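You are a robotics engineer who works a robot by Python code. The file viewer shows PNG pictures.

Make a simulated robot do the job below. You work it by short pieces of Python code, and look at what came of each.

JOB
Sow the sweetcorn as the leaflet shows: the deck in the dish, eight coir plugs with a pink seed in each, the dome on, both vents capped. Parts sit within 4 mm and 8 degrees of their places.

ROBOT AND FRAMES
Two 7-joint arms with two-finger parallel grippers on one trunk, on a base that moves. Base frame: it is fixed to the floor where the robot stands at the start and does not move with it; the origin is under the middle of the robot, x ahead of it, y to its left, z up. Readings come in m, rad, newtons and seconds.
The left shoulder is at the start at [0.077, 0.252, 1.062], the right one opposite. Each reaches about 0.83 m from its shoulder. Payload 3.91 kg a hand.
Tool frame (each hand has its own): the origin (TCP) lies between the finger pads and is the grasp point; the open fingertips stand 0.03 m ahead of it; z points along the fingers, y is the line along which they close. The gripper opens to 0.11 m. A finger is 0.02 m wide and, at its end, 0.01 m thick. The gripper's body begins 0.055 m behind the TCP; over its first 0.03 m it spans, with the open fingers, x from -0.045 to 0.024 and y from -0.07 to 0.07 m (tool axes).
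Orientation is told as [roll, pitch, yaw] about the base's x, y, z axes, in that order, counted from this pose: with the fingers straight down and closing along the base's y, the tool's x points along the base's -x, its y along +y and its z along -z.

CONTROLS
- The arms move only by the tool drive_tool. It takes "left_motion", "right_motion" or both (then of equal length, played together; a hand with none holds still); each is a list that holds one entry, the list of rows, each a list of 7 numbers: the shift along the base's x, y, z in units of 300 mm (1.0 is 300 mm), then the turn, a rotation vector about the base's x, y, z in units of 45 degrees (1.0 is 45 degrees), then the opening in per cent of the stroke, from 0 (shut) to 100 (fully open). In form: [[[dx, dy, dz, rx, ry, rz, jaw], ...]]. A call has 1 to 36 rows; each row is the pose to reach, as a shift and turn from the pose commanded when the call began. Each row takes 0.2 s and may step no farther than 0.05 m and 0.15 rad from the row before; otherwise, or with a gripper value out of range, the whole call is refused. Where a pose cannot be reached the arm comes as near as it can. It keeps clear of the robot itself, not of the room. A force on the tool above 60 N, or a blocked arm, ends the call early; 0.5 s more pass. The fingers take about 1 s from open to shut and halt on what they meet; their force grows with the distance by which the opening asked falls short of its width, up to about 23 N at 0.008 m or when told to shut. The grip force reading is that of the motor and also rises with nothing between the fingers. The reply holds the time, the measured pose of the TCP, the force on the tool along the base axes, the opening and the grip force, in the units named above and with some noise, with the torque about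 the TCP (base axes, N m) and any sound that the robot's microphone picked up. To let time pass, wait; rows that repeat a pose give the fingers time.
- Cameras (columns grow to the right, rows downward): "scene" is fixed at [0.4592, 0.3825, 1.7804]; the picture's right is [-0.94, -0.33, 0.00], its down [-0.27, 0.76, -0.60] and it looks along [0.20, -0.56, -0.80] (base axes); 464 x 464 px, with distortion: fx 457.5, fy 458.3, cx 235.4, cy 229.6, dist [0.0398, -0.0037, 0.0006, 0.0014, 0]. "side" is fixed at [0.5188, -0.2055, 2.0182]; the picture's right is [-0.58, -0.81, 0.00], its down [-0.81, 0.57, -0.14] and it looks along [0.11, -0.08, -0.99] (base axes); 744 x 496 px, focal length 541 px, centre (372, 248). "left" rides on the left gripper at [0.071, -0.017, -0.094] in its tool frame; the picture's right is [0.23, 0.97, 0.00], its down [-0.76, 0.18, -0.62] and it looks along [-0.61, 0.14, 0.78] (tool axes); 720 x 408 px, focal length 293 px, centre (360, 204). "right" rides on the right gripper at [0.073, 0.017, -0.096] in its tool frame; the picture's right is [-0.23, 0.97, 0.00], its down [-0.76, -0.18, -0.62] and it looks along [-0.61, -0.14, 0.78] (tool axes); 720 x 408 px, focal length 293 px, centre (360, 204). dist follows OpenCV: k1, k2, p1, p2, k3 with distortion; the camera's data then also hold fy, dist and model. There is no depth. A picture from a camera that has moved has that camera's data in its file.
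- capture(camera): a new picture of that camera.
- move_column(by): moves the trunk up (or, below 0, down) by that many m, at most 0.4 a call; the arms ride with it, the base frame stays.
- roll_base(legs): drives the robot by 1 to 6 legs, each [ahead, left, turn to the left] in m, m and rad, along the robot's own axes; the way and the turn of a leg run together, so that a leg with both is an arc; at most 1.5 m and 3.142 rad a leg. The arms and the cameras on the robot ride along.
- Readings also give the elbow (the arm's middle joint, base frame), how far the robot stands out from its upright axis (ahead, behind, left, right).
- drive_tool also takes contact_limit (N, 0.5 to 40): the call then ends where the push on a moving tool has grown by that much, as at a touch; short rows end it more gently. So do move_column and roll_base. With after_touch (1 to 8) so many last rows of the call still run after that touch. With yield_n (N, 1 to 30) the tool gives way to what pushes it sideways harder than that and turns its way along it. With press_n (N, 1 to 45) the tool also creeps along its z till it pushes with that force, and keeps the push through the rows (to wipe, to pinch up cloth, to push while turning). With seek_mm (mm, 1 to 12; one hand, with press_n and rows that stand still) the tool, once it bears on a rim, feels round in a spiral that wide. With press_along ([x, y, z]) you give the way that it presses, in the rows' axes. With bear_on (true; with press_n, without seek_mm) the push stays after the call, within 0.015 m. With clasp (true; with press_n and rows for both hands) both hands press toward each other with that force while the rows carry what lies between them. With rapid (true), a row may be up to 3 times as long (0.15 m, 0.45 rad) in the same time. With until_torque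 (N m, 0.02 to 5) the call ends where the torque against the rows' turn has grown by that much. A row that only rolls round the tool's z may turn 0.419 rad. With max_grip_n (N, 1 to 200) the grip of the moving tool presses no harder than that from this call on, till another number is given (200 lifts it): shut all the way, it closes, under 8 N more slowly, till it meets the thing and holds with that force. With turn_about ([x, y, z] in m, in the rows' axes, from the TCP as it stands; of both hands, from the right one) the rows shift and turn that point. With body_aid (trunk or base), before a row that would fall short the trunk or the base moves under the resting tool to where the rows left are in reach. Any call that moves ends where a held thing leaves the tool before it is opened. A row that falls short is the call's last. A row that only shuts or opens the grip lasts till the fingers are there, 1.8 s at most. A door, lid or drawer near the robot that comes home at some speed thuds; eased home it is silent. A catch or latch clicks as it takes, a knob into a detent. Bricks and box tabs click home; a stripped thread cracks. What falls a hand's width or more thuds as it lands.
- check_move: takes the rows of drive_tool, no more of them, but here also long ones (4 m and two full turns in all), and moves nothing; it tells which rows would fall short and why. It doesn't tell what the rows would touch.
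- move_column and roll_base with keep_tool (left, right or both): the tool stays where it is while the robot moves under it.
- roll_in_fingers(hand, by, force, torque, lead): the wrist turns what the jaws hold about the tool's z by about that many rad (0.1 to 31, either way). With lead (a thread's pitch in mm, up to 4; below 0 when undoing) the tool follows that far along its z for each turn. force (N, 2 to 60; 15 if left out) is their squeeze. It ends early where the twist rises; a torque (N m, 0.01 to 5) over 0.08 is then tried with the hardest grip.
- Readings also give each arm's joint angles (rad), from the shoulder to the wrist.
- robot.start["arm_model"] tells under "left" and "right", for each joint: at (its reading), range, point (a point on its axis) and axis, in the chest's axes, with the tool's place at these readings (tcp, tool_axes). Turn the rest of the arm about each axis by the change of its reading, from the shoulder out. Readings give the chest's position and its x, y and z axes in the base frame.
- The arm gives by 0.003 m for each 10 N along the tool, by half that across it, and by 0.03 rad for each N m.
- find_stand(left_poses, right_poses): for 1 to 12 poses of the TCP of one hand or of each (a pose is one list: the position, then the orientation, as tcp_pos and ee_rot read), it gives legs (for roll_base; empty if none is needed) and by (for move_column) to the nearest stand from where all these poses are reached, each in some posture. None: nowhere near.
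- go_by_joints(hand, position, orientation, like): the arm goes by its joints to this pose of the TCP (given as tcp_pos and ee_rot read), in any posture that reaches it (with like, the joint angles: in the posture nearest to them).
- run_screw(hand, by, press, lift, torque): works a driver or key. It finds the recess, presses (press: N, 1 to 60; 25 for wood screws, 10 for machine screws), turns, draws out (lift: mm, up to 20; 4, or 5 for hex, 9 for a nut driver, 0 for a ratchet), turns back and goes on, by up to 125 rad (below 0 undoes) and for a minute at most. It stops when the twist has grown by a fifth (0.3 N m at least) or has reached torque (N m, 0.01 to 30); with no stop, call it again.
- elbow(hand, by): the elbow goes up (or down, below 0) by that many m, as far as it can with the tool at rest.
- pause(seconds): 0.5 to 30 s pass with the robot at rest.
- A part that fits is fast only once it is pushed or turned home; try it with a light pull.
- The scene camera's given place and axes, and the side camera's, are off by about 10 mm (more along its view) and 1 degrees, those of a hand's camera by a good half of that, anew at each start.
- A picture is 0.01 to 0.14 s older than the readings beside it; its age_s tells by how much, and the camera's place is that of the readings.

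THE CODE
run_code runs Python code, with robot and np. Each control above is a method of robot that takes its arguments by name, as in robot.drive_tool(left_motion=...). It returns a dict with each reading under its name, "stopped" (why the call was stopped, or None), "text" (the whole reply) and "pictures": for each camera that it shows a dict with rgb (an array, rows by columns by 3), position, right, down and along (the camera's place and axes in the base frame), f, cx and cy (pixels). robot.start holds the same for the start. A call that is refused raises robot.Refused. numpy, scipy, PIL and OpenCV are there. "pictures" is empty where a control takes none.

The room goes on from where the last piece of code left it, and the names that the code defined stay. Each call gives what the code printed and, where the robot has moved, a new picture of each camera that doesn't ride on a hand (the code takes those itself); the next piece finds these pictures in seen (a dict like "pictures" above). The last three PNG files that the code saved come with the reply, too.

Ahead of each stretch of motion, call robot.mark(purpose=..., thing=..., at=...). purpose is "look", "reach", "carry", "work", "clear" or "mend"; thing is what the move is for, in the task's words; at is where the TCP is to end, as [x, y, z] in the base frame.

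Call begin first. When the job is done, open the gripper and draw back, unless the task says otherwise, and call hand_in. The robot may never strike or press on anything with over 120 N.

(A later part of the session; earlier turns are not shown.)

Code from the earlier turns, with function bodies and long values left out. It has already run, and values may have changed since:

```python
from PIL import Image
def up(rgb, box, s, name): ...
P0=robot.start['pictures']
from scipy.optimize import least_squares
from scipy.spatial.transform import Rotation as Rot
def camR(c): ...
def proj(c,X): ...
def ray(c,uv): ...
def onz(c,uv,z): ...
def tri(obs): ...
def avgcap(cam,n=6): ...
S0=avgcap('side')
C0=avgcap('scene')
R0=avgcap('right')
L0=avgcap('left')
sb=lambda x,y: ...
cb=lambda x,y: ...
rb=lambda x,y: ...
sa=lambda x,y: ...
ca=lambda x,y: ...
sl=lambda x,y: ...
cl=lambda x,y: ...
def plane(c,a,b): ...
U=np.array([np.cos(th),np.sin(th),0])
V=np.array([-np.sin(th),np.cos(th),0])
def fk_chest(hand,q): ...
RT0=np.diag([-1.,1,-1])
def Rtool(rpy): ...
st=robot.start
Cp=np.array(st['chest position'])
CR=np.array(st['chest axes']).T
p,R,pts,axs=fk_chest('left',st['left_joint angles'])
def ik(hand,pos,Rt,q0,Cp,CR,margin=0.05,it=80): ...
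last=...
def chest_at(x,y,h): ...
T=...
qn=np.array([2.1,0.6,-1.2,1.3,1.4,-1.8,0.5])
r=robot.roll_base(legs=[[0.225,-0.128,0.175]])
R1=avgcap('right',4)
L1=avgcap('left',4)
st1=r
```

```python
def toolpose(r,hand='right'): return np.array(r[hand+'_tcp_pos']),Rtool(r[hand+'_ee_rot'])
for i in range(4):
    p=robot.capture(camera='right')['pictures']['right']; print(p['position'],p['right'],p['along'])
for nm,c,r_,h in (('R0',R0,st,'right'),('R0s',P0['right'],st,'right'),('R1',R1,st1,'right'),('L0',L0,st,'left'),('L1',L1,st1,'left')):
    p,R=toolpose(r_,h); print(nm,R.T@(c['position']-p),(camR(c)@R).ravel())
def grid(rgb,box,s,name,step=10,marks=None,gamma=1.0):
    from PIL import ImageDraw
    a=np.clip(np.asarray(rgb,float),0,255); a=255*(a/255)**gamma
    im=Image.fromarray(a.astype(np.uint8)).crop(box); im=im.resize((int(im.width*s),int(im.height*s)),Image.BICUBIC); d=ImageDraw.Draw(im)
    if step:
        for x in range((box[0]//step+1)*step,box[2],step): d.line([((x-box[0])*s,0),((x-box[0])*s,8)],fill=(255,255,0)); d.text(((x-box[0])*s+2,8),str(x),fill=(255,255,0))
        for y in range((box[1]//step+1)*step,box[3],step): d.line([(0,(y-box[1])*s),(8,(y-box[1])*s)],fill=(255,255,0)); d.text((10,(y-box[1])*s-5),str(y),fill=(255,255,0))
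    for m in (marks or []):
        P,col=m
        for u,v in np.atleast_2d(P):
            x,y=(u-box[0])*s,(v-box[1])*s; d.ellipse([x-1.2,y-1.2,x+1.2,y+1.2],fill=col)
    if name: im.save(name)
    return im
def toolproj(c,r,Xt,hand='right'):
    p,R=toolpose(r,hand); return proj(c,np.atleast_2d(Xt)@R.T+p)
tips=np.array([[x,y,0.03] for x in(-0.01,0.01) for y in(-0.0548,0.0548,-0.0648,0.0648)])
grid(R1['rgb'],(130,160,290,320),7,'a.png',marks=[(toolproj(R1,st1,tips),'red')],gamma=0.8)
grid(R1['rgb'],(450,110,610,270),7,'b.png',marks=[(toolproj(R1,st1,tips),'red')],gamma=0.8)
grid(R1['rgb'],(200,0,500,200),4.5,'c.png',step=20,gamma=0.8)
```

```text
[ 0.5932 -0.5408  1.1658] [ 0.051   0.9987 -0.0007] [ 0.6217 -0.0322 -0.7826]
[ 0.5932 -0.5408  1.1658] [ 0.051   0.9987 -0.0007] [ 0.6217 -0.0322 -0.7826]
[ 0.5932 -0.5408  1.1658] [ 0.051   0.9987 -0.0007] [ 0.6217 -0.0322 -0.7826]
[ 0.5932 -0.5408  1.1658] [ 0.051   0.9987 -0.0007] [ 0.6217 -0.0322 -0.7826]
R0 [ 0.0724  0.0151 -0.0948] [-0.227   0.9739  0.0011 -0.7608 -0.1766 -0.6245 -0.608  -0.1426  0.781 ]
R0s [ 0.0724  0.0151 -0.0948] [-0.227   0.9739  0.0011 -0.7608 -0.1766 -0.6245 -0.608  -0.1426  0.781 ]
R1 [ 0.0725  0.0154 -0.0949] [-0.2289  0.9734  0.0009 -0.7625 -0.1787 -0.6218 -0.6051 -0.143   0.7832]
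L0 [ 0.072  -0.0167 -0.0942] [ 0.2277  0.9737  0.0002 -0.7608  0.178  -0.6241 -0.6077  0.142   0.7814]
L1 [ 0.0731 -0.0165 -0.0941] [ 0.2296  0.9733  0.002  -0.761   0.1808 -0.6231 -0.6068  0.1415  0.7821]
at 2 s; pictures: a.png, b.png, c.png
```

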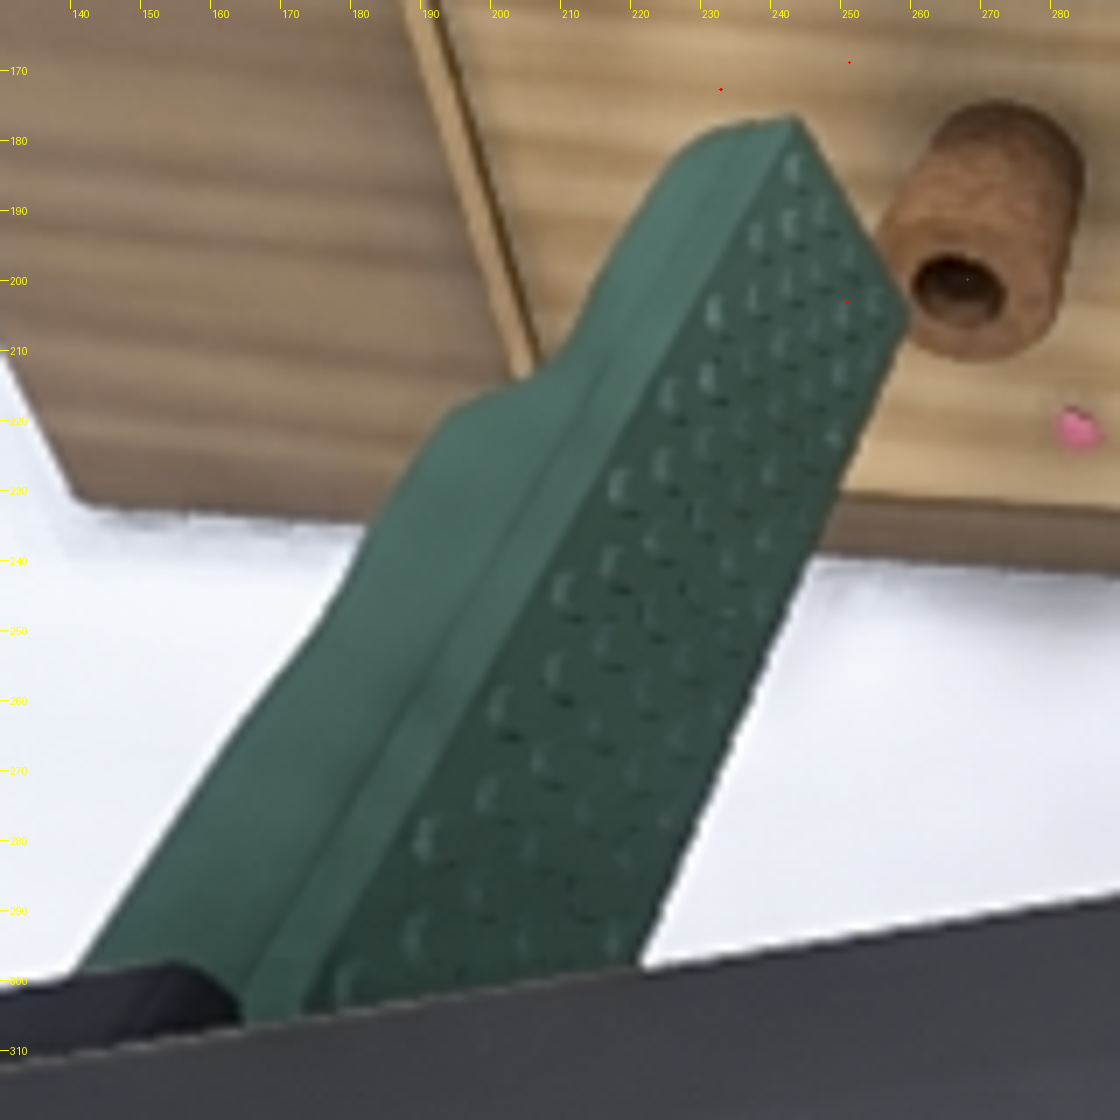

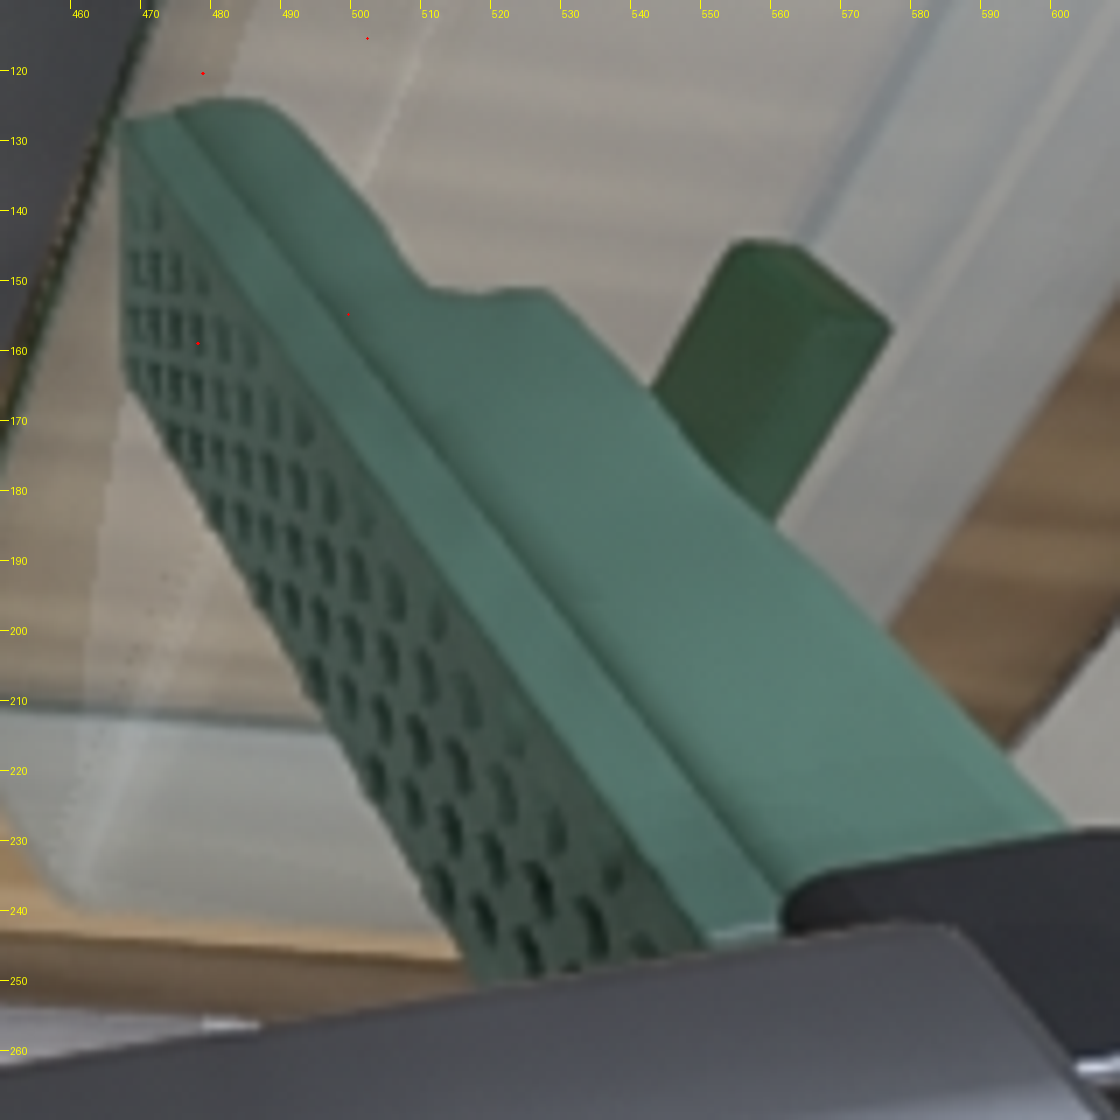

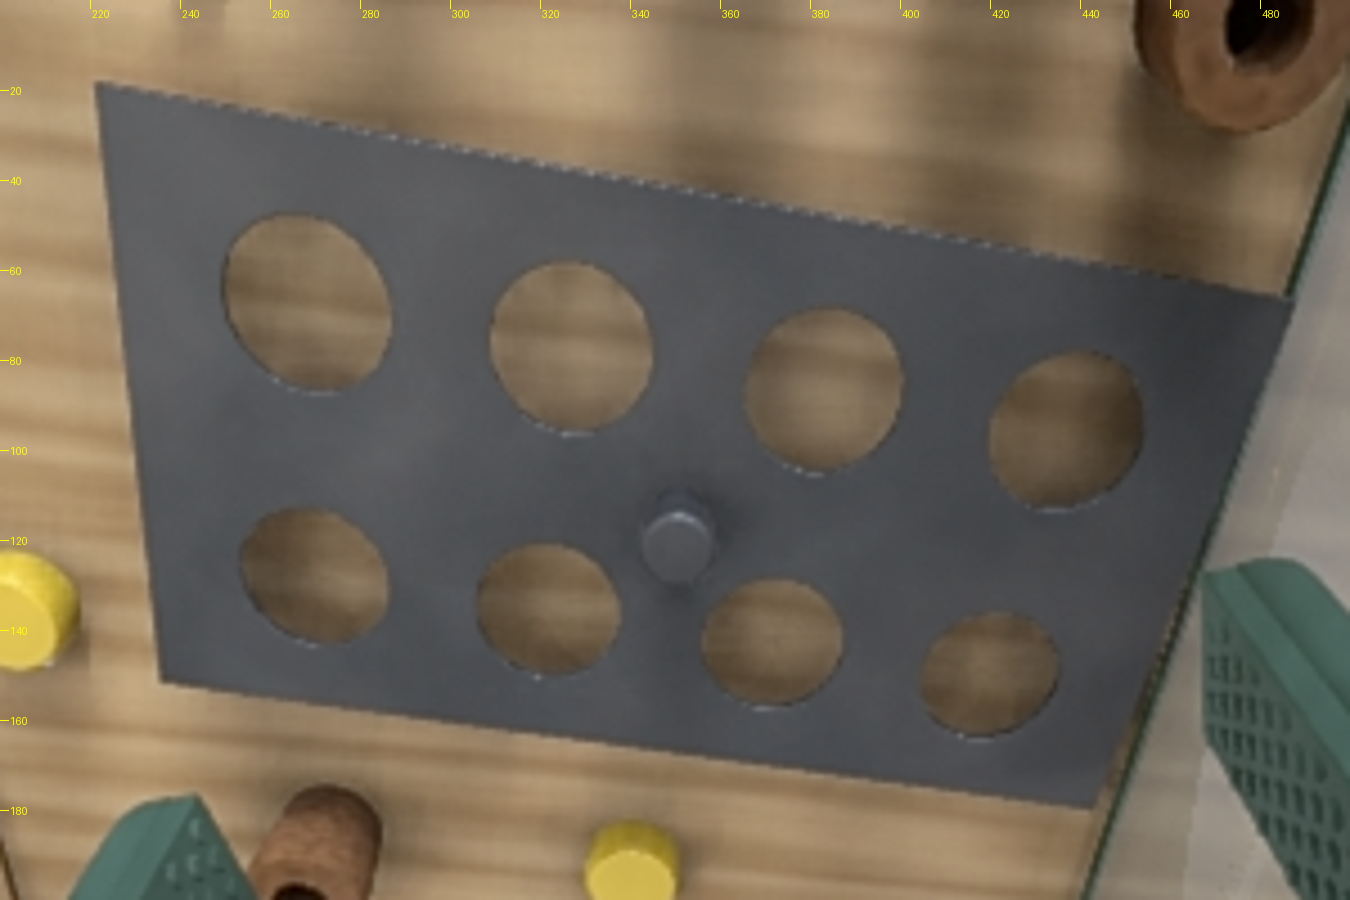

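```python
from scipy import ndimage as ndi
PICS={'S0':S0,'C0':C0,'R0':R0,'R1':R1,'L0':L0,'L1':L1}
for k,t in dict(S0='side',C0='scene',R0='right',R1='right',L0='left',L1='left').items(): PICS[k]['cam']=t
CAL={k:np.zeros(6) for k in('side','scene','right','left')}
def cor(c,cal=None):
    if isinstance(c,str): c=PICS[c]
    d=(CAL if cal is None else cal)[c['cam']]; R=camR(c); o=dict(c)
    o['position']=np.array(c['position'])+R.T@d[:3]
    R2=Rot.from_rotvec(d[3:]).as_matrix()@R; o['right'],o['down'],o['along']=R2; return o
MOUNT={'right':(np.array([0.073,0.017,-0.096]),np.array([[-0.2275,0.9738,0],[-0.761,-0.1778,-0.624],[-0.6076,-0.142,0.7814]])),
       'left':(np.array([0.071,-0.017,-0.094]),np.array([[0.2275,0.9738,0],[-0.761,0.1778,-0.624],[-0.6076,0.142,0.7814]]))}
def camtool(c):
    if isinstance(c,str): c=PICS[c]
    t,M=MOUNT[c['cam']]; u,s,vt=np.linalg.svd(M); M=u@vt
    R=camR(c).T@M; return np.array(c['position'])-R@t,R
def samp(img,uv):
    uv=np.asarray(uv); sh=uv.shape[:-1]; uv=uv.reshape(-1,2)
    if img.ndim==2: return ndi.map_coordinates(img,[uv[:,1]-.5,uv[:,0]-.5],order=1,mode='nearest').reshape(sh)
    return np.stack([ndi.map_coordinates(img[...,k],[uv[:,1]-.5,uv[:,0]-.5],order=1,mode='nearest') for k in range(3)],-1).reshape(sh+(3,))
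def feat(rgb,kind):
    a=np.asarray(rgb,float); r,g,b=a[...,0],a[...,1],a[...,2]
    return {'rb':r-b,'lum':(r+g+b)/3,'rg':r-g,'yel':(r+g)/2-b,'gr':g-r,'pink':r+b-2*g,'loglum':60*np.log((r+g+b)/3+8),'sat':200*(r-b)/(r+g+b+20)}[kind]
def onzv(c,UV,z): return np.array([onz(c,uv,z) for uv in UV])
def fitcircle(c,X,rad,kind,sign,w=0.003,ang=None,n=48,fixr=False,its=2,ming=0.0):
    # sign=+1: feature rises outward
    F=ndi.gaussian_filter(feat(c['rgb'],kind),0.5); X=np.array(X,float); H,W=F.shape
    A=np.linspace(0,2*np.pi,n,endpoint=False) if ang is None else np.radians(np.linspace(ang[0],ang[1],n))
    for it in range(its):
        rr=rad+np.linspace(-w,w,41); D=np.stack([np.cos(A),np.sin(A),0*A],1)
        P=X+D[:,None,:]*rr[None,:,None]; uv=proj(c,P.reshape(-1,3)).reshape(n,41,2)
        g=sign*ndi.gaussian_filter1d(samp(F,uv),2.0,axis=1,order=1); E=[];G=[]
        for i in range(n):
            j=np.argmax(g[i])
            if 0<j<40 and 1<uv[i,j,0]<W-1 and 1<uv[i,j,1]<H-1:
                dj=0.5*(g[i,j-1]-g[i,j+1])/(g[i,j-1]-2*g[i,j]+g[i,j+1]-1e-9); E.append(X+D[i]*(rr[j]+dj*(rr[1]-rr[0]))); G.append(g[i,j])
        E=np.array(E); G=np.array(G); E=E[G>ming*np.median(G)]
        f=lambda p: np.hypot(E[:,0]-p[0],E[:,1]-p[1])-(rad if fixr else p[2])
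        s=least_squares(f,[X[0],X[1],rad],loss='cauchy',f_scale=0.0003,x_scale=0.001); X[:2]=s.x[:2]; rad=rad if fixr else s.x[2]; w=max(w*0.6,0.0015)
    return dict(X=X,r=rad,uv=proj(c,X)[0],E=proj(c,E),mad=np.median(np.abs(s.fun)),n=len(E))
def seedblob(c,uv,rad=8):
    F=feat(c['rgb'],'pink'); x0,y0=max(int(uv[0])-rad,0),max(int(uv[1])-rad,0); W=F[y0:y0+2*rad+1,x0:x0+2*rad+1]
    bg=np.median(W); m=np.clip((W-bg)/(W.max()-bg),0,1); lab,n=ndi.label(m>0.25); l=lab[np.unravel_index(np.argmax(W),W.shape)]
    m=np.clip((m-0.15)/0.5,0,1)*ndi.binary_dilation(lab==l); cy,cx=ndi.center_of_mass(m); return np.array([x0+cx+.5,y0+cy+.5])
OBS={}
def ob(name,pic,uv,s=0.5): OBS.setdefault(name,{})[pic]=(np.array(uv,float),s)
for k,(a,b,c) in pts.items():
    if k in('dk1',): ob(k,'S0',sb(*a),.6); continue
    for pic,uv in(('S0',sb(*a)),('C0',cb(*b)),('R0',rb(*c) if c else None)):
        if uv is None: continue
        if k[0]=='s': ob(k,pic,seedblob(PICS[pic],uv,6),.3)
        else: ob(k,pic,uv,1.0 if k[:2]=='tr' else .5)
ob('s4','S0',seedblob(S0,sb(995,699),5),.3); ob('s4','R0',seedblob(R0,rb(595,441),7),.3)
ob('s1','R1',seedblob(R1,rb(866,461)),.3); ob('s2','R1',seedblob(R1,rb(568,442)),.3)
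cc=lambda x,y:(200+x/4.5,y/4.5)
for k,uv in dict(dk3=cc(95,81),dk2=cc(160,682),dk1=cc(1093,808),knob=cc(677,548),p2=(130+958/7,160+290/7),p1=rb(798,477),c1=rb(681,390),c2=rb(403,272),v2=rb(1194,182)).items(): ob(k,'R1',uv,.5)
ob('tabBR','R1',(140.5,231.8),1); ob('tabBR','S0',(524.5,24),1); ob('tabBR','C0',cb(545,52),1)
hs={'h0':((856,540),(775,350),(307,304)),'h1':((760,578),(727,408),(572,347)),'h2':((664,618),(675,468),(825,390)),'h3':((567,657),(623,534),(1066,430)),
    'h4':((807,435),None,(315,575)),'h5':((712,474),(632,367),(549,608)),'h6':((616,513),(578,426),(772,642)),'h7':((520,553),(526,488),(989,675))}
mk=[]
for k,(a,b,c) in hs.items():
    for pic,uv in(('S0',sb(*a)),('C0',cb(*b) if b else None),('R1',cc(*c))):
        if uv is None: continue
        f=fitcircle(PICS[pic],onz(PICS[pic],uv,0.865),0.018,'rb',-1,w=0.005,its=2 if pic=='R1' else 1); ob(k,pic,f['uv'],.15 if pic=='R1' else .25); print(k,pic,f['X'],round(f['r'],4),round(f['mad'],5),f['n'])
FOBS=[('R1',(0.01,-0.0548,0.03),(243.6,176.6)),('R1',(-0.01,-0.0548,0.03),(260.3,205.4)),('R1',(0.01,0.0548,0.03),(466.7,127.3)),('R1',(-0.01,0.0548,0.03),(467.4,164.3))]
grid(L1['rgb'],(200,100,520,220),4.5,'a.png',step=20,gamma=0.6)
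grid(L1['rgb'],(0,0,330,180),4.5,'b.png',step=20,gamma=0.6)
grid(L0['rgb'],(30,130,300,260),5,'c.png',step=20,gamma=0.6)
```

```text
Traceback (most recent call last):
  File "code11", line 46, in <module>
    for k,(a,b,c) in pts.items():
                     ^^^^^^^^^
AttributeError: 'numpy.ndarray' object has no attribute 'items'. Did you mean: 'item'?
at 2 s; pictures: none, as the robot has not moved
```

```python
PT0={'s1':[(307,387),(251,494),None],'s2':[(667,210),(444,260),None],'s3':[(934,622),(875,388),(620,489)],'s5':[(829,850),(938,565),(753,394)],
's6':[(634,932),(842,693),(922,397)],'s7':[(562,969),(809,752),None],'s8':[(376,970),(654,845),None],
'p1':[(417,335),(327,382),None],'p2':[(747,274),(550,233),None],'p3':[(822,143),(536,141),None],'p4':[(616,794),(750,583),(895,497)],'p5':[(722,805),(840,545),(828,472)],'p6':[(805,748),(868,478),(754,485)],'p7':[(957,759),(981,423),(648,451)],'p8':[(1108,702),(1054,335),(521,449)],
'c1':[(591,360),(468,360),None],'c2':[(916,340),(700,233),None],'knob':[(695,537),(652,390),None],
'dk1':[(430,525),None,None],'dk2':[(848,355),(665,255),None],'dk3':[(950,568),(857,330),(607,529)],
'v1':[(268,528),(316,524),None],'v2':[(399,790),(578,633),None],
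'tr1':[(35,467),(55,662),None],'tr2':[(823,90),(497,152),None],'tr3':[(1181,720),(1108,347),None],'tr4':[(365,1128),(750,975),(1195,336)]}
for k,(a,b,c) in PT0.items():
    for pic,uv in(('S0',sb(*a)),('C0',cb(*b) if b else None),('R0',rb(*c) if c else None)):
        if uv is None: continue
        if k[0]=='s': ob(k,pic,seedblob(PICS[pic],uv,5),.3)
        else: ob(k,pic,uv,1.0 if k[:2]=='tr' else .5)
ob('s4','S0',seedblob(S0,sb(995,699),5),.3); ob('s4','R0',seedblob(R0,rb(595,441),7),.3)
ob('s1','R1',seedblob(R1,rb(866,461)),.3); ob('s2','R1',seedblob(R1,rb(568,442)),.3)
cc=lambda x,y:(200+x/4.5,y/4.5)
for k,uv in dict(dk3=cc(95,81),dk2=cc(160,682),dk1=cc(1093,808),knob=cc(677,548),p2=(130+958/7,160+290/7),p1=rb(798,477),c1=rb(681,390),c2=rb(403,272),v2=rb(1194,182)).items(): ob(k,'R1',uv,.5)
ob('tabBR','R1',(140.5,231.8),1); ob('tabBR','S0',(524.5,24),1); ob('tabBR','C0',cb(545,52),1)
hs={'h0':((856,540),(775,350),(307,304)),'h1':((760,578),(727,408),(572,347)),'h2':((664,618),(675,468),(825,390)),'h3':((567,657),(623,534),(1066,430)),
    'h4':((807,435),None,(315,575)),'h5':((712,474),(632,367),(549,608)),'h6':((616,513),(578,426),(772,642)),'h7':((520,553),(526,488),(989,675))}
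for k,(a,b,c) in hs.items():
    for pic,uv in(('S0',sb(*a)),('C0',cb(*b) if b else None),('R1',cc(*c))):
        if uv is None: continue
        f=fitcircle(PICS[pic],onz(PICS[pic],uv,0.865),0.018,'rb',-1,w=0.005,its=2 if pic=='R1' else 1); ob(k,pic,f['uv'],.15 if pic=='R1' else .25); print(k,pic,f['X'],round(f['r'],4),round(f['mad'],5),f['n'])
FOBS=[('R1',(0.01,-0.0548,0.03),(243.6,176.6)),('R1',(-0.01,-0.0548,0.03),(260.3,205.4)),('R1',(0.01,0.0548,0.03),(466.7,127.3)),('R1',(-0.01,0.0548,0.03),(467.4,164.3))]
grid(L1['rgb'],(200,100,520,220),4.5,'a.png',step=20,gamma=0.6)
grid(L1['rgb'],(0,0,330,180),4.5,'b.png',step=20,gamma=0.6)
grid(L0['rgb'],(30,130,300,260),5,'c.png',step=20,gamma=0.6)
```

```text
h0 S0 [ 0.6432 -0.6229  0.865 ] 0.0176 0.00026 48
h0 C0 [ 0.6328 -0.6216  0.865 ] 0.0165 0.0005 48
h0 R1 [ 0.6614 -0.632   0.865 ] 0.0173 0.0001 48
h1 S0 [ 0.6558 -0.5664  0.865 ] 0.0176 0.00026 48
h1 C0 [ 0.6456 -0.5653  0.865 ] 0.0165 0.00041 48
h1 R1 [ 0.673  -0.5773  0.865 ] 0.0174 0.00011 48
h2 S0 [ 0.6684 -0.5099  0.865 ] 0.0176 0.00022 48
h2 C0 [ 0.6591 -0.51    0.865 ] 0.0164 0.00038 48
h2 R1 [ 0.6847 -0.5226  0.865 ] 0.0173 0.00011 48
h3 S0 [ 0.6811 -0.4538  0.865 ] 0.0176 0.00022 48
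h3 C0 [ 0.6721 -0.4542  0.865 ] 0.0173 0.00053 48
h3 R1 [ 0.6965 -0.4681  0.865 ] 0.0172 0.00017 48
h4 S0 [ 0.705  -0.6363  0.865 ] 0.0175 0.00028 48
h4 R1 [ 0.7221 -0.6452  0.865 ] 0.0172 0.00016 48
h5 S0 [ 0.7177 -0.58    0.865 ] 0.0176 0.00026 48
h5 C0 [ 0.7065 -0.5795  0.865 ] 0.0164 0.00068 48
h5 R1 [ 0.7336 -0.5903  0.865 ] 0.0172 0.00012 48
h6 S0 [ 0.7305 -0.5237  0.865 ] 0.0176 0.0003 48
h6 C0 [ 0.7198 -0.5236  0.865 ] 0.0163 0.00047 48
h6 R1 [ 0.7453 -0.5356  0.865 ] 0.0172 0.00014 48
h7 S0 [ 0.7431 -0.4676  0.865 ] 0.0175 0.00022 48
h7 C0 [ 0.7328 -0.4682  0.865 ] 0.0166 0.00038 48
h7 R1 [ 0.757  -0.4809  0.865 ] 0.0171 0.00016 48
at 2 s; pictures: a.png, b.png, c.png
```

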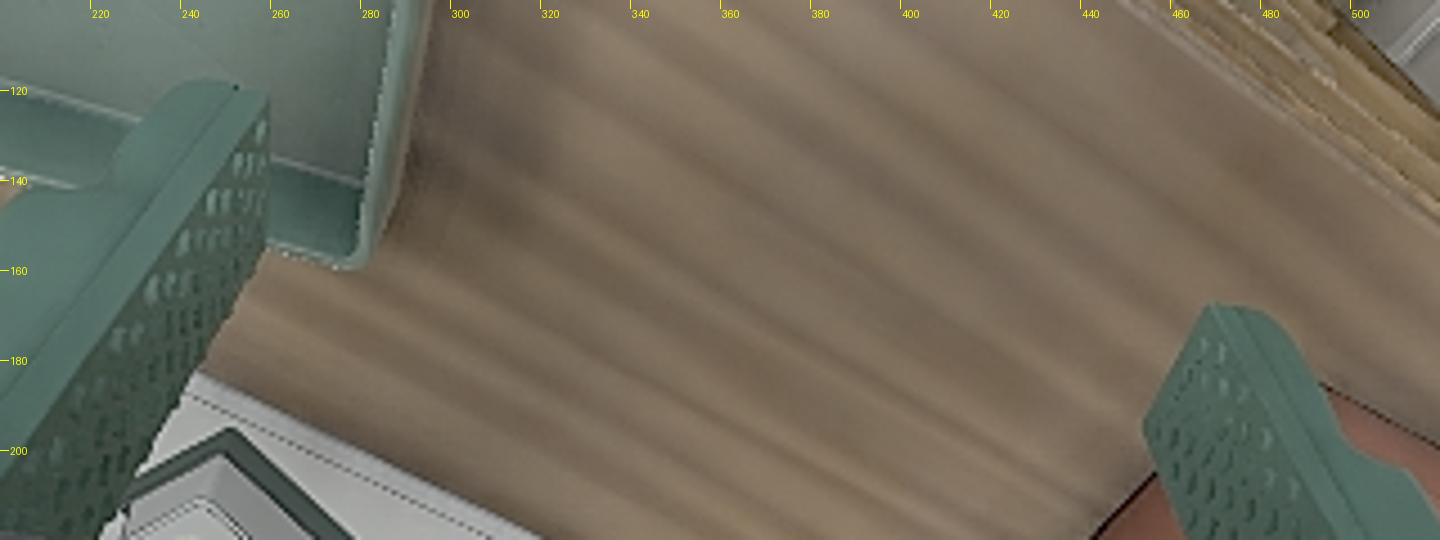

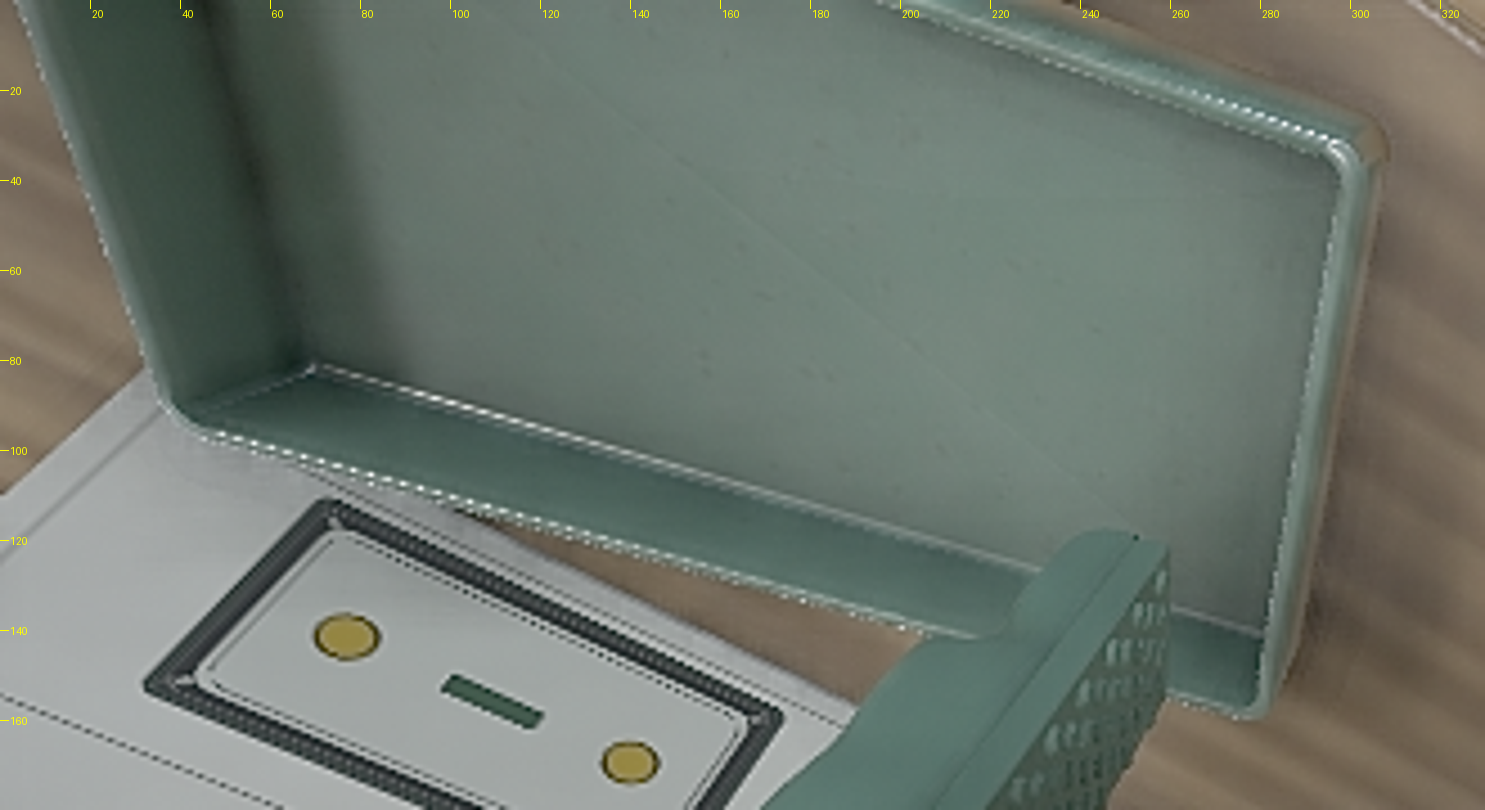

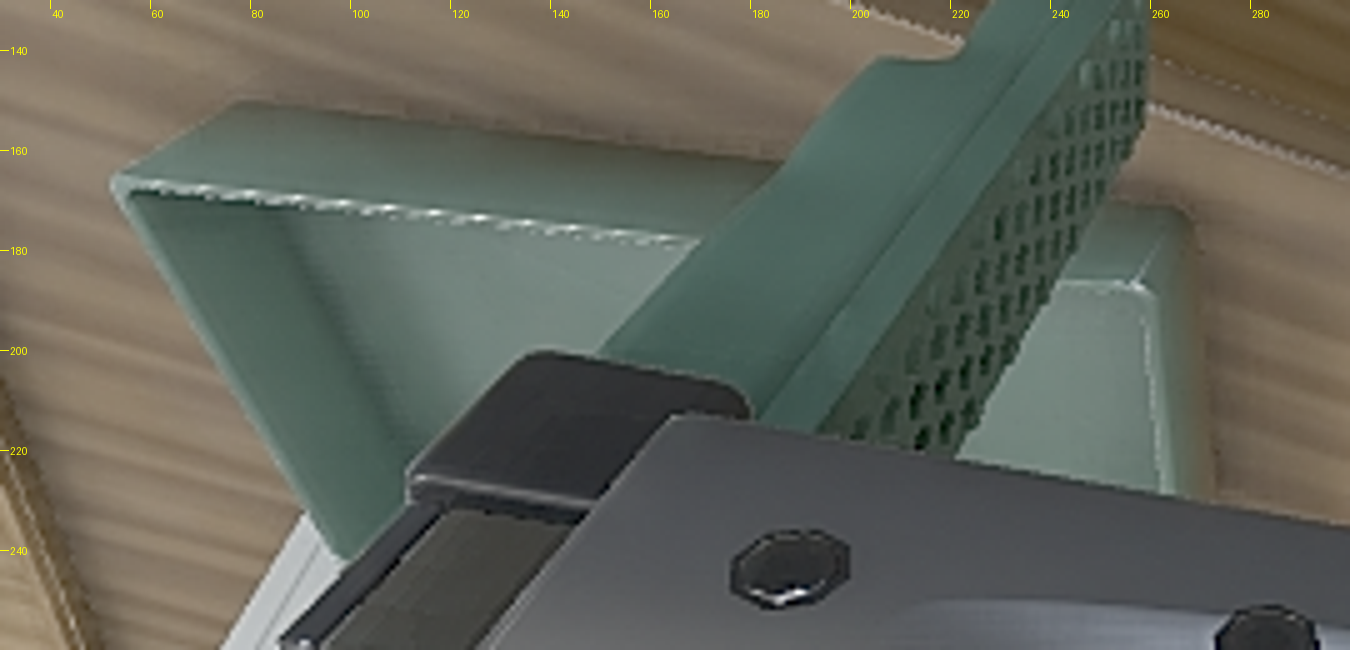

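```python
for k,d in {'dFL':{'L1':(301.3,32.9),'L0':(259.2,187.4),'S0':sa(400,1068),'C0':ca(582,940)},'dBL':{'L1':(280.4,159.5),'S0':sa(100,705),'C0':ca(106,818)},
            'dBR':{'L1':(39.5,94.7),'L0':(98.6,242.6),'S0':sa(770,130),'C0':ca(384,82)},'dFR':{'L0':(52.6,167),'S0':sa(1078,485),'C0':ca(790,163)}}.items():
    for pic,uv in d.items(): ob(k,pic,uv,.7)
FOBS+=[('L1',(0.01,-0.055,0.03),(259.6,120.7)),('L1',(-0.01,-0.055,0.03),(259.2,157.6)),('L1',(0.01,0.055,0.03),(468.9,167.1)),('L1',(-0.01,0.055,0.03),(453.6,194.9))]
GROUPS={'hole':[f'h{i}' for i in range(8)],'plug':[f'p{i}' for i in range(1,9)],'seed':[f's{i}' for i in range(1,6)],'seedS':['s6','s7','s8'],'cap':['c1','c2'],'dish':['dFL','dBL','dBR','dFR'],'dk':['dk1','dk2','dk3'],'v':['v1','v2'],'tr':['tr1','tr2','tr3','tr4']}
LM={}; FING={'right':np.zeros(5),'left':np.zeros(5)}
def BA(show=True):
    names=[k for k in OBS if len(OBS[k])>=2]
    for k in names:
        if k not in LM: LM[k]=tri([(cor(p),uv) for p,(uv,s) in OBS[k].items()])[0]
    cams=list(CAL); bypic={}
    for i,k in enumerate(names):
        for p,(uv,s) in OBS[k].items(): bypic.setdefault(p,[]).append((i,uv,s))
    bypic={p:(np.array([a for a,b,c in v]),np.array([b for a,b,c in v]),np.array([c for a,b,c in v])) for p,v in bypic.items()}
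    tp={p:camtool(p) for p in set(f[0] for f in FOBS)}
    def res(x,detail=False):
        cal={c:x[6*i:6*i+6] for i,c in enumerate(cams)}; fg={'right':x[24:29],'left':x[29:34]}; X=x[34:].reshape(-1,3); out=[]; det={}
        for p,(idx,uv,s) in bypic.items():
            e=proj(cor(p,cal),X[idx])-uv; out.append((e/s[:,None]).ravel()); det[p]=[(names[i],np.round(a,1).tolist()) for i,a in zip(idx,e)]
        for p,Xt,uv in FOBS:
            f=fg[PICS[p]['cam']]; Xt=np.array(Xt)+f[:3]+np.array([np.sign(Xt[0])*f[3],np.sign(Xt[1])*f[4],0])
            e=proj(cor(p,cal),tp[p][1]@Xt+tp[p][0])[0]-uv; out.append(e/0.5); det.setdefault('F'+p,[]).append(np.round(e,1).tolist())
        for c in cams: out.append(cal[c]/(np.array([.008,.008,.012,.012,.012,.012]) if c in('side','scene') else np.array([.004,.004,.005,.007,.007,.007])))
        for h in fg: out.append(fg[h]/np.array([.0007,.0005,.002,.001,.0007]))
        for g,ms in GROUPS.items():
            z=np.array([X[names.index(m),2] for m in ms if m in names])
            if len(z)>1: out.append((z-z.mean())/0.0003)
        return det if detail else np.concatenate(out)
    x0=np.r_[np.concatenate([CAL[c] for c in cams]),FING['right'],FING['left'],np.concatenate([LM[k] for k in names])]
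    s=least_squares(res,x0,loss='soft_l1',f_scale=2.0,x_scale=0.001,max_nfev=60)
    for i,c in enumerate(cams): CAL[c]=s.x[6*i:6*i+6].copy()
    FING['right']=s.x[24:29].copy(); FING['left']=s.x[29:34].copy()
    for i,k in enumerate(names): LM[k]=s.x[34+3*i:37+3*i].copy()
    sd=np.sqrt(np.diag(np.linalg.pinv(s.jac.T@s.jac)))
    print('cost',s.cost,len(s.fun))
    for i,c in enumerate(cams): print(c,CAL[c]*1000,'+-',np.round(sd[6*i:6*i+6]*1000,1))
    print('finger',FING['right']*1000,FING['left']*1000)
    if show:
        for i,k in enumerate(names): print(k,LM[k],np.round(sd[34+3*i:37+3*i]*1000,1))
    return res(s.x,True)
det=BA()
for k,v in det.items(): print(k,v)
```

```text
cost 44.92178039946422 321
side [ 7.9236 -7.2499  7.8322 -4.588   9.3378  5.7519] +- [5.2 4.6 2.4 3.9 4.4 1.5]
scene [-1.1999 -0.0103 -6.1766 -0.1617 15.3176  9.8362] +- [3.6 3.7 2.9 2.9 2.9 1.8]
right [ 2.1343 -2.721  -1.1673 -6.8361 -6.1013 -8.4249] +- [0.7 1.3 2.  3.3 2.9 1.6]
left [ -1.3389   2.6477 -12.2396  -5.2088   7.9467   6.8123] +- [1.  1.4 2.  4.3 3.7 2.5]
finger [ 0.2621  0.279   0.5488 -0.2018  0.4189] [-0.2334 -0.4582  0.5324 -0.0122 -0.197 ]
s1 [ 0.9136 -0.4377  0.8286] [1.3 1.  2.3]
s2 [ 0.8812 -0.6669  0.8286] [1.4 1.2 2.3]
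s3 [ 0.5981 -0.6458  0.8287] [1.4 1.1 2.3]
s5 [ 0.5285 -0.521   0.8287] [1.2 0.9 2.3]
s6 [ 0.5534 -0.4048  0.8363] [1.2 0.9 2.2]
s7 [ 0.5592 -0.3608  0.8362] [1.1 1.  2.2]
s8 [ 0.6175 -0.2768  0.8362] [1.1 1.  2.2]
p1 [ 0.889  -0.4967  0.8684] [1.4 1.  2.2]
p2 [ 0.8122 -0.6665  0.8683] [1.4 1.2 2.2]
p3 [ 0.8507 -0.7467  0.8683] [1.7 1.6 2.2]
p4 [ 0.6169 -0.4348  0.8683] [1.3 1.  2.2]
p5 [ 0.5794 -0.4791  0.8683] [1.3 1.  2.2]
p6 [ 0.5791 -0.5328  0.8683] [1.4 1.  2.2]
p7 [ 0.5289 -0.5964  0.8684] [1.4 1.1 2.2]
p8 [ 0.5069 -0.6802  0.8684] [1.4 1.3 2.2]
c1 [ 0.8308 -0.5758  0.8367] [1.6 1.1 2.8]
c2 [ 0.7335 -0.7336  0.8367] [1.6 1.7 2.8]
knob [ 0.7091 -0.552   0.8756] [1.4 0.9 2.8]
dk1 [ 0.8006 -0.442   0.8547] [1.4 1.  2.4]
dk2 [ 0.7463 -0.69    0.8547] [1.4 1.3 2.5]
dk3 [ 0.615  -0.6612  0.8547] [1.3 1.1 2.4]
v1 [ 0.8351 -0.3611  0.9086] [1.4 1.2 2.2]
v2 [ 0.6807 -0.3369  0.9086] [1.1 1.  2.2]
tr1 [ 0.9632 -0.2842  0.8287] [2.3 2.2 2.8]
tr2 [ 0.8884 -0.7835  0.8287] [2.6 3.  2.8]
tr3 [ 0.4748 -0.7248  0.8287] [2.3 2.7 2.8]
tr4 [ 0.5506 -0.2232  0.8287] [1.6 1.5 2.8]
s4 [ 0.5433 -0.6471  0.8288] [1.4 1.1 2.3]
tabBR [ 0.8984 -0.9072  0.8164] [3.4 4.4 5.1]
h0 [ 0.6587 -0.6298  0.8529] [1.2 0.9 2.2]
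h1 [ 0.671  -0.5733  0.8528] [1.2 0.8 2.2]
h2 [ 0.6834 -0.5167  0.8528] [1.1 0.7 2.2]
h3 [ 0.6959 -0.4601  0.8528] [1.1 0.8 2.1]
h4 [ 0.7211 -0.6434  0.8528] [1.2 0.9 2.2]
h5 [ 0.7334 -0.5869  0.8528] [1.2 0.8 2.2]
h6 [ 0.7459 -0.5303  0.8528] [1.2 0.8 2.2]
h7 [ 0.7584 -0.4737  0.8528] [1.1 0.8 2.2]
dFL [0.612  0.1233 0.8642] [1.1 0.9 2.6]
dBL [0.7558 0.1388 0.8642] [1.3 1.1 2.6]
dBR [ 0.7839 -0.1233  0.8641] [1.4 1.4 2.6]
dFR [ 0.6428 -0.1392  0.8642] [1.4 1.4 2.6]
S0 [('s1', [0.1, -0.1]), ('s2', [0.1, 0.0]), ('s3', [-0.1, -0.0]), ('s5', [-0.1, -0.2]), ('s6', [-0.1, -0.3]), ('s7', [-0.0, 0.0]), ('s8', [-0.1, -0.0]), ('p1', [0.3, 0.3]), ('p2', [0.3, 0.4]), ('p3', [0.2, 0.1]), ('p4', [0.1, 0.5]), ('p5', [0.7, 0.2]), ('p6', [0.2, 0.4]), ('p7', [0.0, -0.3]), ('p8', [-0.4, 0.1]), ('c1', [-0.1, 0.2]), ('c2', [0.2, 0.4]), ('knob', [-0.4, -0.8]), ('dk1', [-0.2, 0.0]), ('dk2', [0.1, -0.2]), ('dk3', [-0.0, 0.5]), ('v1', [-0.0, 0.1]), ('v2', [-0.0, 0.1]), ('tr1', [0.2, 0.1]), ('tr2', [-0.4, 0.3]), ('tr3', [0.3, -0.2]), ('tr4', [-0.0, 0.1]), ('s4', [-0.0, -0.2]), ('tabBR', [-0.7, -0.2]), ('h0', [-0.1, 0.1]), ('h1', [-0.0, 0.0]), ('h2', [-0.0, -0.0]), ('h3', [-0.1, -0.0]), ('h4', [0.0, -0.1]), ('h5', [0.1, -0.0]), ('h6', [0.1, -0.0]), ('h7', [-0.1, -0.1]), ('dFL', [-0.0, 1.3]), ('dBL', [-0.3, 0.0]), ('dBR', [0.5, 0.4]), ('dFR', [-0.5, -0.6])]
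C0 [('s1', [-0.0, -0.2]), ('s2', [0.1, -0.1]), ('s3', [0.0, -0.1]), ('s5', [-0.0, -0.2]), ('s6', [0.0, -0.1]), ('s7', [-0.0, -0.1]), ('s8', [0.1, -0.0]), ('p1', [-0.3, 0.9]), ('p2', [-0.1, 0.2]), ('p3', [-0.3, 0.1]), ('p4', [-0.2, 0.1]), ('p5', [-0.2, -0.2]), ('p6', [-0.6, -0.2]), ('p7', [-0.0, -0.0]), ('p8', [-0.5, 0.3]), ('c1', [0.2, 0.5]), ('c2', [0.4, 0.6]), ('knob', [0.3, -0.2]), ('dk2', [-0.4, -0.6]), ('dk3', [0.4, 0.4]), ('v1', [-0.0, -0.1]), ('v2', [0.2, 0.1]), ('tr1', [-0.3, 0.1]), ('tr2', [0.3, -1.2]), ('tr3', [-0.2, 0.8]), ('tr4', [-0.1, -0.1]), ('tabBR', [0.3, -0.3]), ('h0', [-0.0, 0.2]), ('h1', [-0.0, -0.0]), ('h2', [0.1, 0.1]), ('h3', [0.1, -0.0]), ('h5', [-0.1, 0.0]), ('h6', [0.0, -0.1]), ('h7', [-0.0, -0.1]), ('dFL', [-0.3, 0.4]), ('dBL', [-0.2, 0.4]), ('dBR', [0.4, -0.2]), ('dFR', [0.3, 0.5])]
R1 [('s1', [0.2, -0.1]), ('s2', [0.1, 0.1]), ('p1', [-0.2, 0.3]), ('p2', [-0.0, 0.3]), ('c1', [-0.2, 0.3]), ('c2', [-0.1, 0.5]), ('knob', [0.1, -0.3]), ('dk1', [-0.1, -0.1]), ('dk2', [0.2, -0.3]), ('dk3', [0.3, 0.1]), ('v2', [-0.0, 0.1]), ('tabBR', [-0.2, -0.3]), ('h0', [-0.0, 0.0]), ('h1', [-0.0, 0.0]), ('h2', [0.0, 0.0]), ('h3', [0.0, -0.0]), ('h4', [0.0, -0.0]), ('h5', [0.0, -0.0]), ('h6', [0.0, 0.0]), ('h7', [0.0, -0.0])]
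R0 [('s3', [-0.0, -0.1]), ('s5', [0.1, -0.2]), ('s6', [0.1, -0.2]), ('p4', [-0.1, 0.4]), ('p5', [0.3, 0.2]), ('p6', [-0.0, 0.0]), ('p7', [0.1, -0.3]), ('p8', [-0.4, -0.1]), ('dk3', [-1.0, 0.6]), ('tr4', [-0.0, -0.1]), ('s4', [0.0, -0.2])]
L1 [('dFL', [-0.8, 0.4]), ('dBL', [-0.4, -0.2]), ('dBR', [-0.4, 0.1])]
L0 [('dFL', [0.1, -0.6]), ('dBR', [1.1, 0.5]), ('dFR', [-0.1, -0.2])]
FR1 [[-0.1, -0.4], [0.1, 0.3], [0.1, 0.4], [-0.2, -0.2]]
FL1 [[0.3, 0.3], [-0.1, -1.0], [0.3, -0.3], [-0.2, 1.1]]
at 2 s; pictures: none, as the robot has not moved
```

```python
from scipy.interpolate import interp1d
def snap(name=None,n=3,cam='right'):
    c=avgcap(cam,n); c['cam']=cam
    if name: PICS[name]=c
    return c
def cur(hand='right'):
    c=dict(robot.capture(camera=hand)['pictures'][hand]); c['cam']=hand; return camtool(c)
def rpy(R): return Rot.from_matrix(R@RT0.T).as_euler('xyz')
def RY(deg): return Rtool([0,0,np.radians(deg)])
JAW={'right':100.,'left':100.}
jw=lambda w: float(np.clip(100*w/0.11,0,100))
def plan(way,hand='right',start=None,vmax=0.045,wmax=0.13,acc=0.015,blend=0.03,n=None,jaw0=None):
    # way: list of (pos,R or None,jaw% or None); corners are rounded, speed eased in and out
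    p0,R0_=start if start else cur(hand); P=[p0]; Rs=[R0_]; J=[JAW[hand] if jaw0 is None else jaw0]
    for p,R,j in way: P.append(np.array(p,float)); Rs.append(Rs[-1] if R is None else R); J.append(J[-1] if j is None else j)
    X=np.array([np.r_[p-p0,Rot.from_matrix(R@R0_.T).as_rotvec(),j] for p,R,j in zip(P,Rs,J)])
    k=vmax/wmax; ln=lambda D: np.maximum(np.maximum(np.linalg.norm(D[:,:3],axis=1),k*np.linalg.norm(D[:,3:6],axis=1)),1e-6)
    L=ln(np.diff(X,axis=0)); pts_=[X[0]]
    for i in range(1,len(X)-1):
        b=blend[i-1] if np.ndim(blend) else blend
        a=X[i]+(X[i-1]-X[i])*min(b/L[i-1],0.5 if i>1 else 1); c=X[i]+(X[i+1]-X[i])*min(b/L[i],0.5 if i<len(X)-2 else 1)
        for t in np.linspace(0,1,15): pts_.append((1-t)**2*a+2*t*(1-t)*X[i]+t*t*c)
    pts_.append(X[-1]); pts_=np.array(pts_); s=np.r_[0,np.cumsum(ln(np.diff(pts_,axis=0)))]; S=s[-1]
    N=n or 1
    while True:
        i=np.arange(N); v=np.minimum(np.minimum(acc*(i+1),acc*(N-i-0.4)),vmax)
        if v.sum()>=S or n: break
        N+=1
    ss=np.minimum(np.cumsum(v)/v.sum()*S,S); Y=interp1d(s,pts_,axis=0)(ss)
    return [[*(y[:3]/0.3),*(y[3:6]/(np.pi/4)),float(np.clip(y[6],0,100))] for y in Y]
def tol(rows): return [[[float(a) for a in r_] for r_ in rows]]
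def show(r,hand='right'):
    p,R=cur(hand)
    print(f"t={r['clock']} stop={r['stopped']} cam-tcp={p} rpy={np.degrees(rpy(R)).round(2)} read={r[hand+'_tcp_pos']} F={r[hand+'_ft_force']} M={r[hand+'_moment']} w={r[hand+'_width']} g={r[hand+'_grip_force']} q={r[hand+'_joint angles']} el={r[hand+'_elbow']} chest={r['chest position']}")
    known=('clock','left_','right_','trunk travel','robot x','stands out','chest ')
    for l in r['text'].split('\n'):
        if not l.startswith(known): print('   >>',l)
def drive(rows,hand='right',**kw):
    global last
    last=robot.drive_tool(**{hand+'_motion':tol(rows)},**kw); JAW[hand]=rows[-1][6]; show(last,hand); return last
def go(way,hand='right',kw=None,**pk): return drive(plan(way,hand,**pk),hand,**(kw or {}))
def chk(way,hand='right',**pk):
    rows=plan(way,hand,**pk); r=robot.check_move(**{hand+'_motion':tol(rows)}); print(len(rows),'rows:',r['text']); return r
print(cur()[0],np.degrees(rpy(cur()[1])))
K=np.mean([LM[f'h{i}'] for i in range(8)],0); print(K)
way=[([K[0],K[1],0.96],RY(-12.4),40),([K[0],K[1],0.89],None,None),([K[0],K[1],1.02],None,None),([0.6986,0,1.02],RY(6.4),None),([0.6986,0,0.89],None,None)]
r=chk(way); print({k:v for k,v in r.items() if k not in('pictures','text')})
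```

```text
[ 0.6679 -0.5446  1.0697] [-0.0136  0.1106 10.2309]
[ 0.7085 -0.5518  0.8528]
24 rows: right hand would fall short: row 17, 18, 19, 20, 21, 22, 23, 24 (row 17: joint 2 at its end (1 is at the shoulder); short by 0.016 m and 0.017 rad; another posture of the arm reaches the last pose; with body_aid the robot looks for a place from which the rows are in reach)
{'stopped': None, 'right hand would fall short': 'row 17, 18, 19, 20, 21, 22, 23, 24 (row 17: joint 2 at its end (1 is at the shoulder); short by 0.016 m and 0.017 rad; another posture of the arm reaches the last pose; with body_aid the robot looks for a place from which the rows are in reach)'}
at 2 s; pictures: scene, side
```

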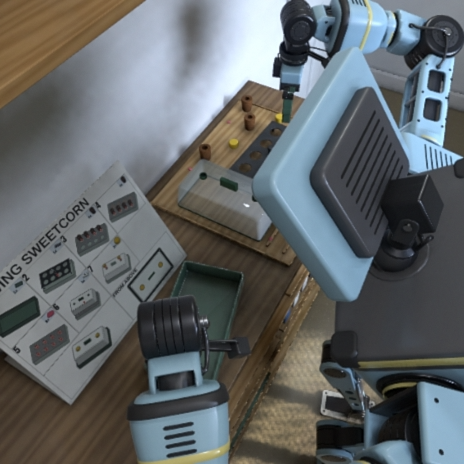

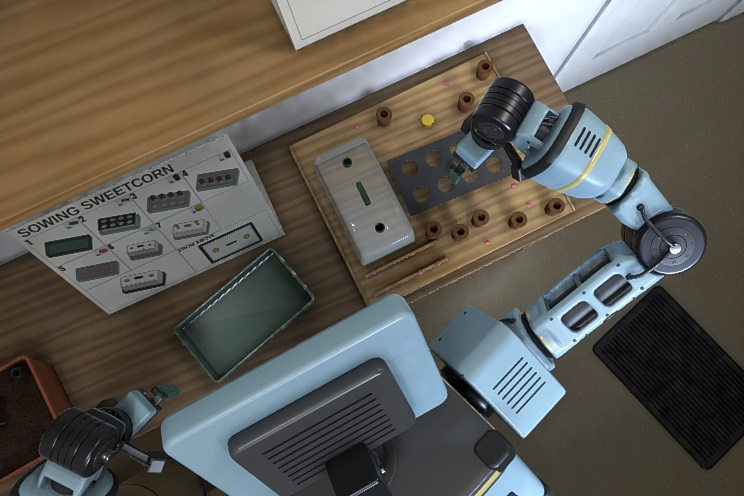

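```python
def chest(r): return np.array(r['chest position']),np.array(r['chest axes']).T
cp,cr=chest(st1); qa=np.array(st1['right_joint angles'])
for q1 in (1.9,2.1,2.3):
    qb,e,pp=ik('right',[K[0],K[1],0.97],RY(-12.4),[q1,1.6,0.75-q1,1.9,1.65,-1.85,0.7],cp,cr,margin=0.1); print(qb,e,pp[3])
    for t in np.linspace(0,1,6):
        p,R,pt_,ax=fk_chest('right',qa+t*(qb-qa)); print('   ',cr@p+cp,np.degrees(rpy(cr@R)).round(1),cr@pt_[3]+cp)
```

```text
[ 1.9567  1.5822 -1.0917  1.8826  1.6676 -1.8569  0.7114] 1.0014242235021802e-05 [ 0.4357 -0.6651  1.0705]
    [ 0.6664 -0.5436  1.0689] [ 0.1  0.1 10.3] [ 0.38   -0.6432  1.2026]
    [ 0.6616 -0.5678  1.0446] [ 1.9 -0.3  2.6] [ 0.3717 -0.6581  1.1672]
    [ 0.664  -0.5782  1.0183] [ 3.3  0.1 -3.3] [ 0.3748 -0.6674  1.1328]
    [ 0.6737 -0.5769  0.9947] [ 3.6  0.7 -7.4] [ 0.3881 -0.6713  1.1033]
    [ 0.6892 -0.5669  0.9778] [  2.6   0.8 -10.3] [ 0.4094 -0.6703  1.0818]
    [ 0.7085 -0.5517  0.97  ] [ -0.   -0.  -12.4] [ 0.4357 -0.6651  1.0705]
[ 2.1577  1.5813 -1.2908  1.8826  1.666  -1.8594  0.7116] 1.022694041176765e-05 [ 0.436  -0.6651  1.0698]
    [ 0.6664 -0.5436  1.0689] [ 0.1  0.1 10.3] [ 0.38   -0.6432  1.2026]
    [ 0.659  -0.5713  1.0431] [ 2.3 -0.4  1.9] [ 0.3679 -0.6592  1.1645]
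    [ 0.6605 -0.5821  1.0146] [ 4.2  0.1 -4.1] [ 0.3701 -0.6688  1.1275]
    [ 0.671  -0.5792  0.99  ] [ 4.6  0.9 -8. ] [ 0.3847 -0.6725  1.0968]
    [ 0.688  -0.5673  0.9742] [  3.3   1.1 -10.5] [ 0.4082 -0.6708  1.0767]
    [ 0.7085 -0.5517  0.97  ] [ -0.   -0.  -12.4] [ 0.436  -0.6651  1.0698]
[ 2.3585  1.5809 -1.4899  1.8826  1.6645 -1.8617  0.7118] 1.0954976687129294e-05 [ 0.4361 -0.6651  1.0692]
    [ 0.6664 -0.5436  1.0689] [ 0.1  0.1 10.3] [ 0.38   -0.6432  1.2026]
    [ 0.6564 -0.5746  1.0414] [ 2.8 -0.4  1.3] [ 0.3642 -0.6602  1.1616]
    [ 0.6573 -0.5854  1.0105] [ 5.1  0.2 -4.8] [ 0.3658 -0.6701  1.1217]
    [ 0.6688 -0.5806  0.9848] [ 5.7  1.1 -8.5] [ 0.3819 -0.6734  1.09  ]
    [ 0.6873 -0.5668  0.9704] [  4.1   1.3 -10.6] [ 0.4076 -0.6711  1.0716]
    [ 0.7085 -0.5517  0.97  ] [ -0.   -0.  -12.4] [ 0.4361 -0.6651  1.0692]
at 2 s; pictures: none, as the robot has not moved
```

```python
robot.mark(purpose='reach',thing='deck',at=[0.7085,-0.5518,0.89])
r=robot.go_by_joints(hand='right',position=[0.7085,-0.551,0.97],orientation=[0,0,float(np.radians(-12.4))],like=[2.1,1.58,-1.235,1.88,1.666,-1.86,0.71]); show(r); last=r
R2=snap('R2')
c=cor('R2'); grid(R2['rgb'],(0,0,720,408),2,'a.png',step=50,marks=[(proj(c,np.array(list(LM.values()))),'red')])
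way=[([K[0],K[1],0.89],None,None),([K[0],K[1],1.02],None,None),([0.6986,0,1.02],RY(6.4),None),([0.6986,0,0.89],None,None)]
r=chk(way)
```

```text
t=5.0 stop=None cam-tcp=[ 0.7103 -0.5512  0.9707] rpy=[  0.23  -0.   -12.26] read=[0.7091, -0.5511, 0.9711] F=[0.6, 0.7, 0.4] M=[0.01, 0.02, 0.01] w=0.1096 g=0.0 q=[1.735, 1.587, -0.869, 1.885, 1.674, -1.854, 0.709] el=[0.4364, -0.6616, 1.0718] chest=[0.2913, -0.096, 1.0718]
22 rows: every row is in reach
at 5 s; pictures: scene, side, a.png
```

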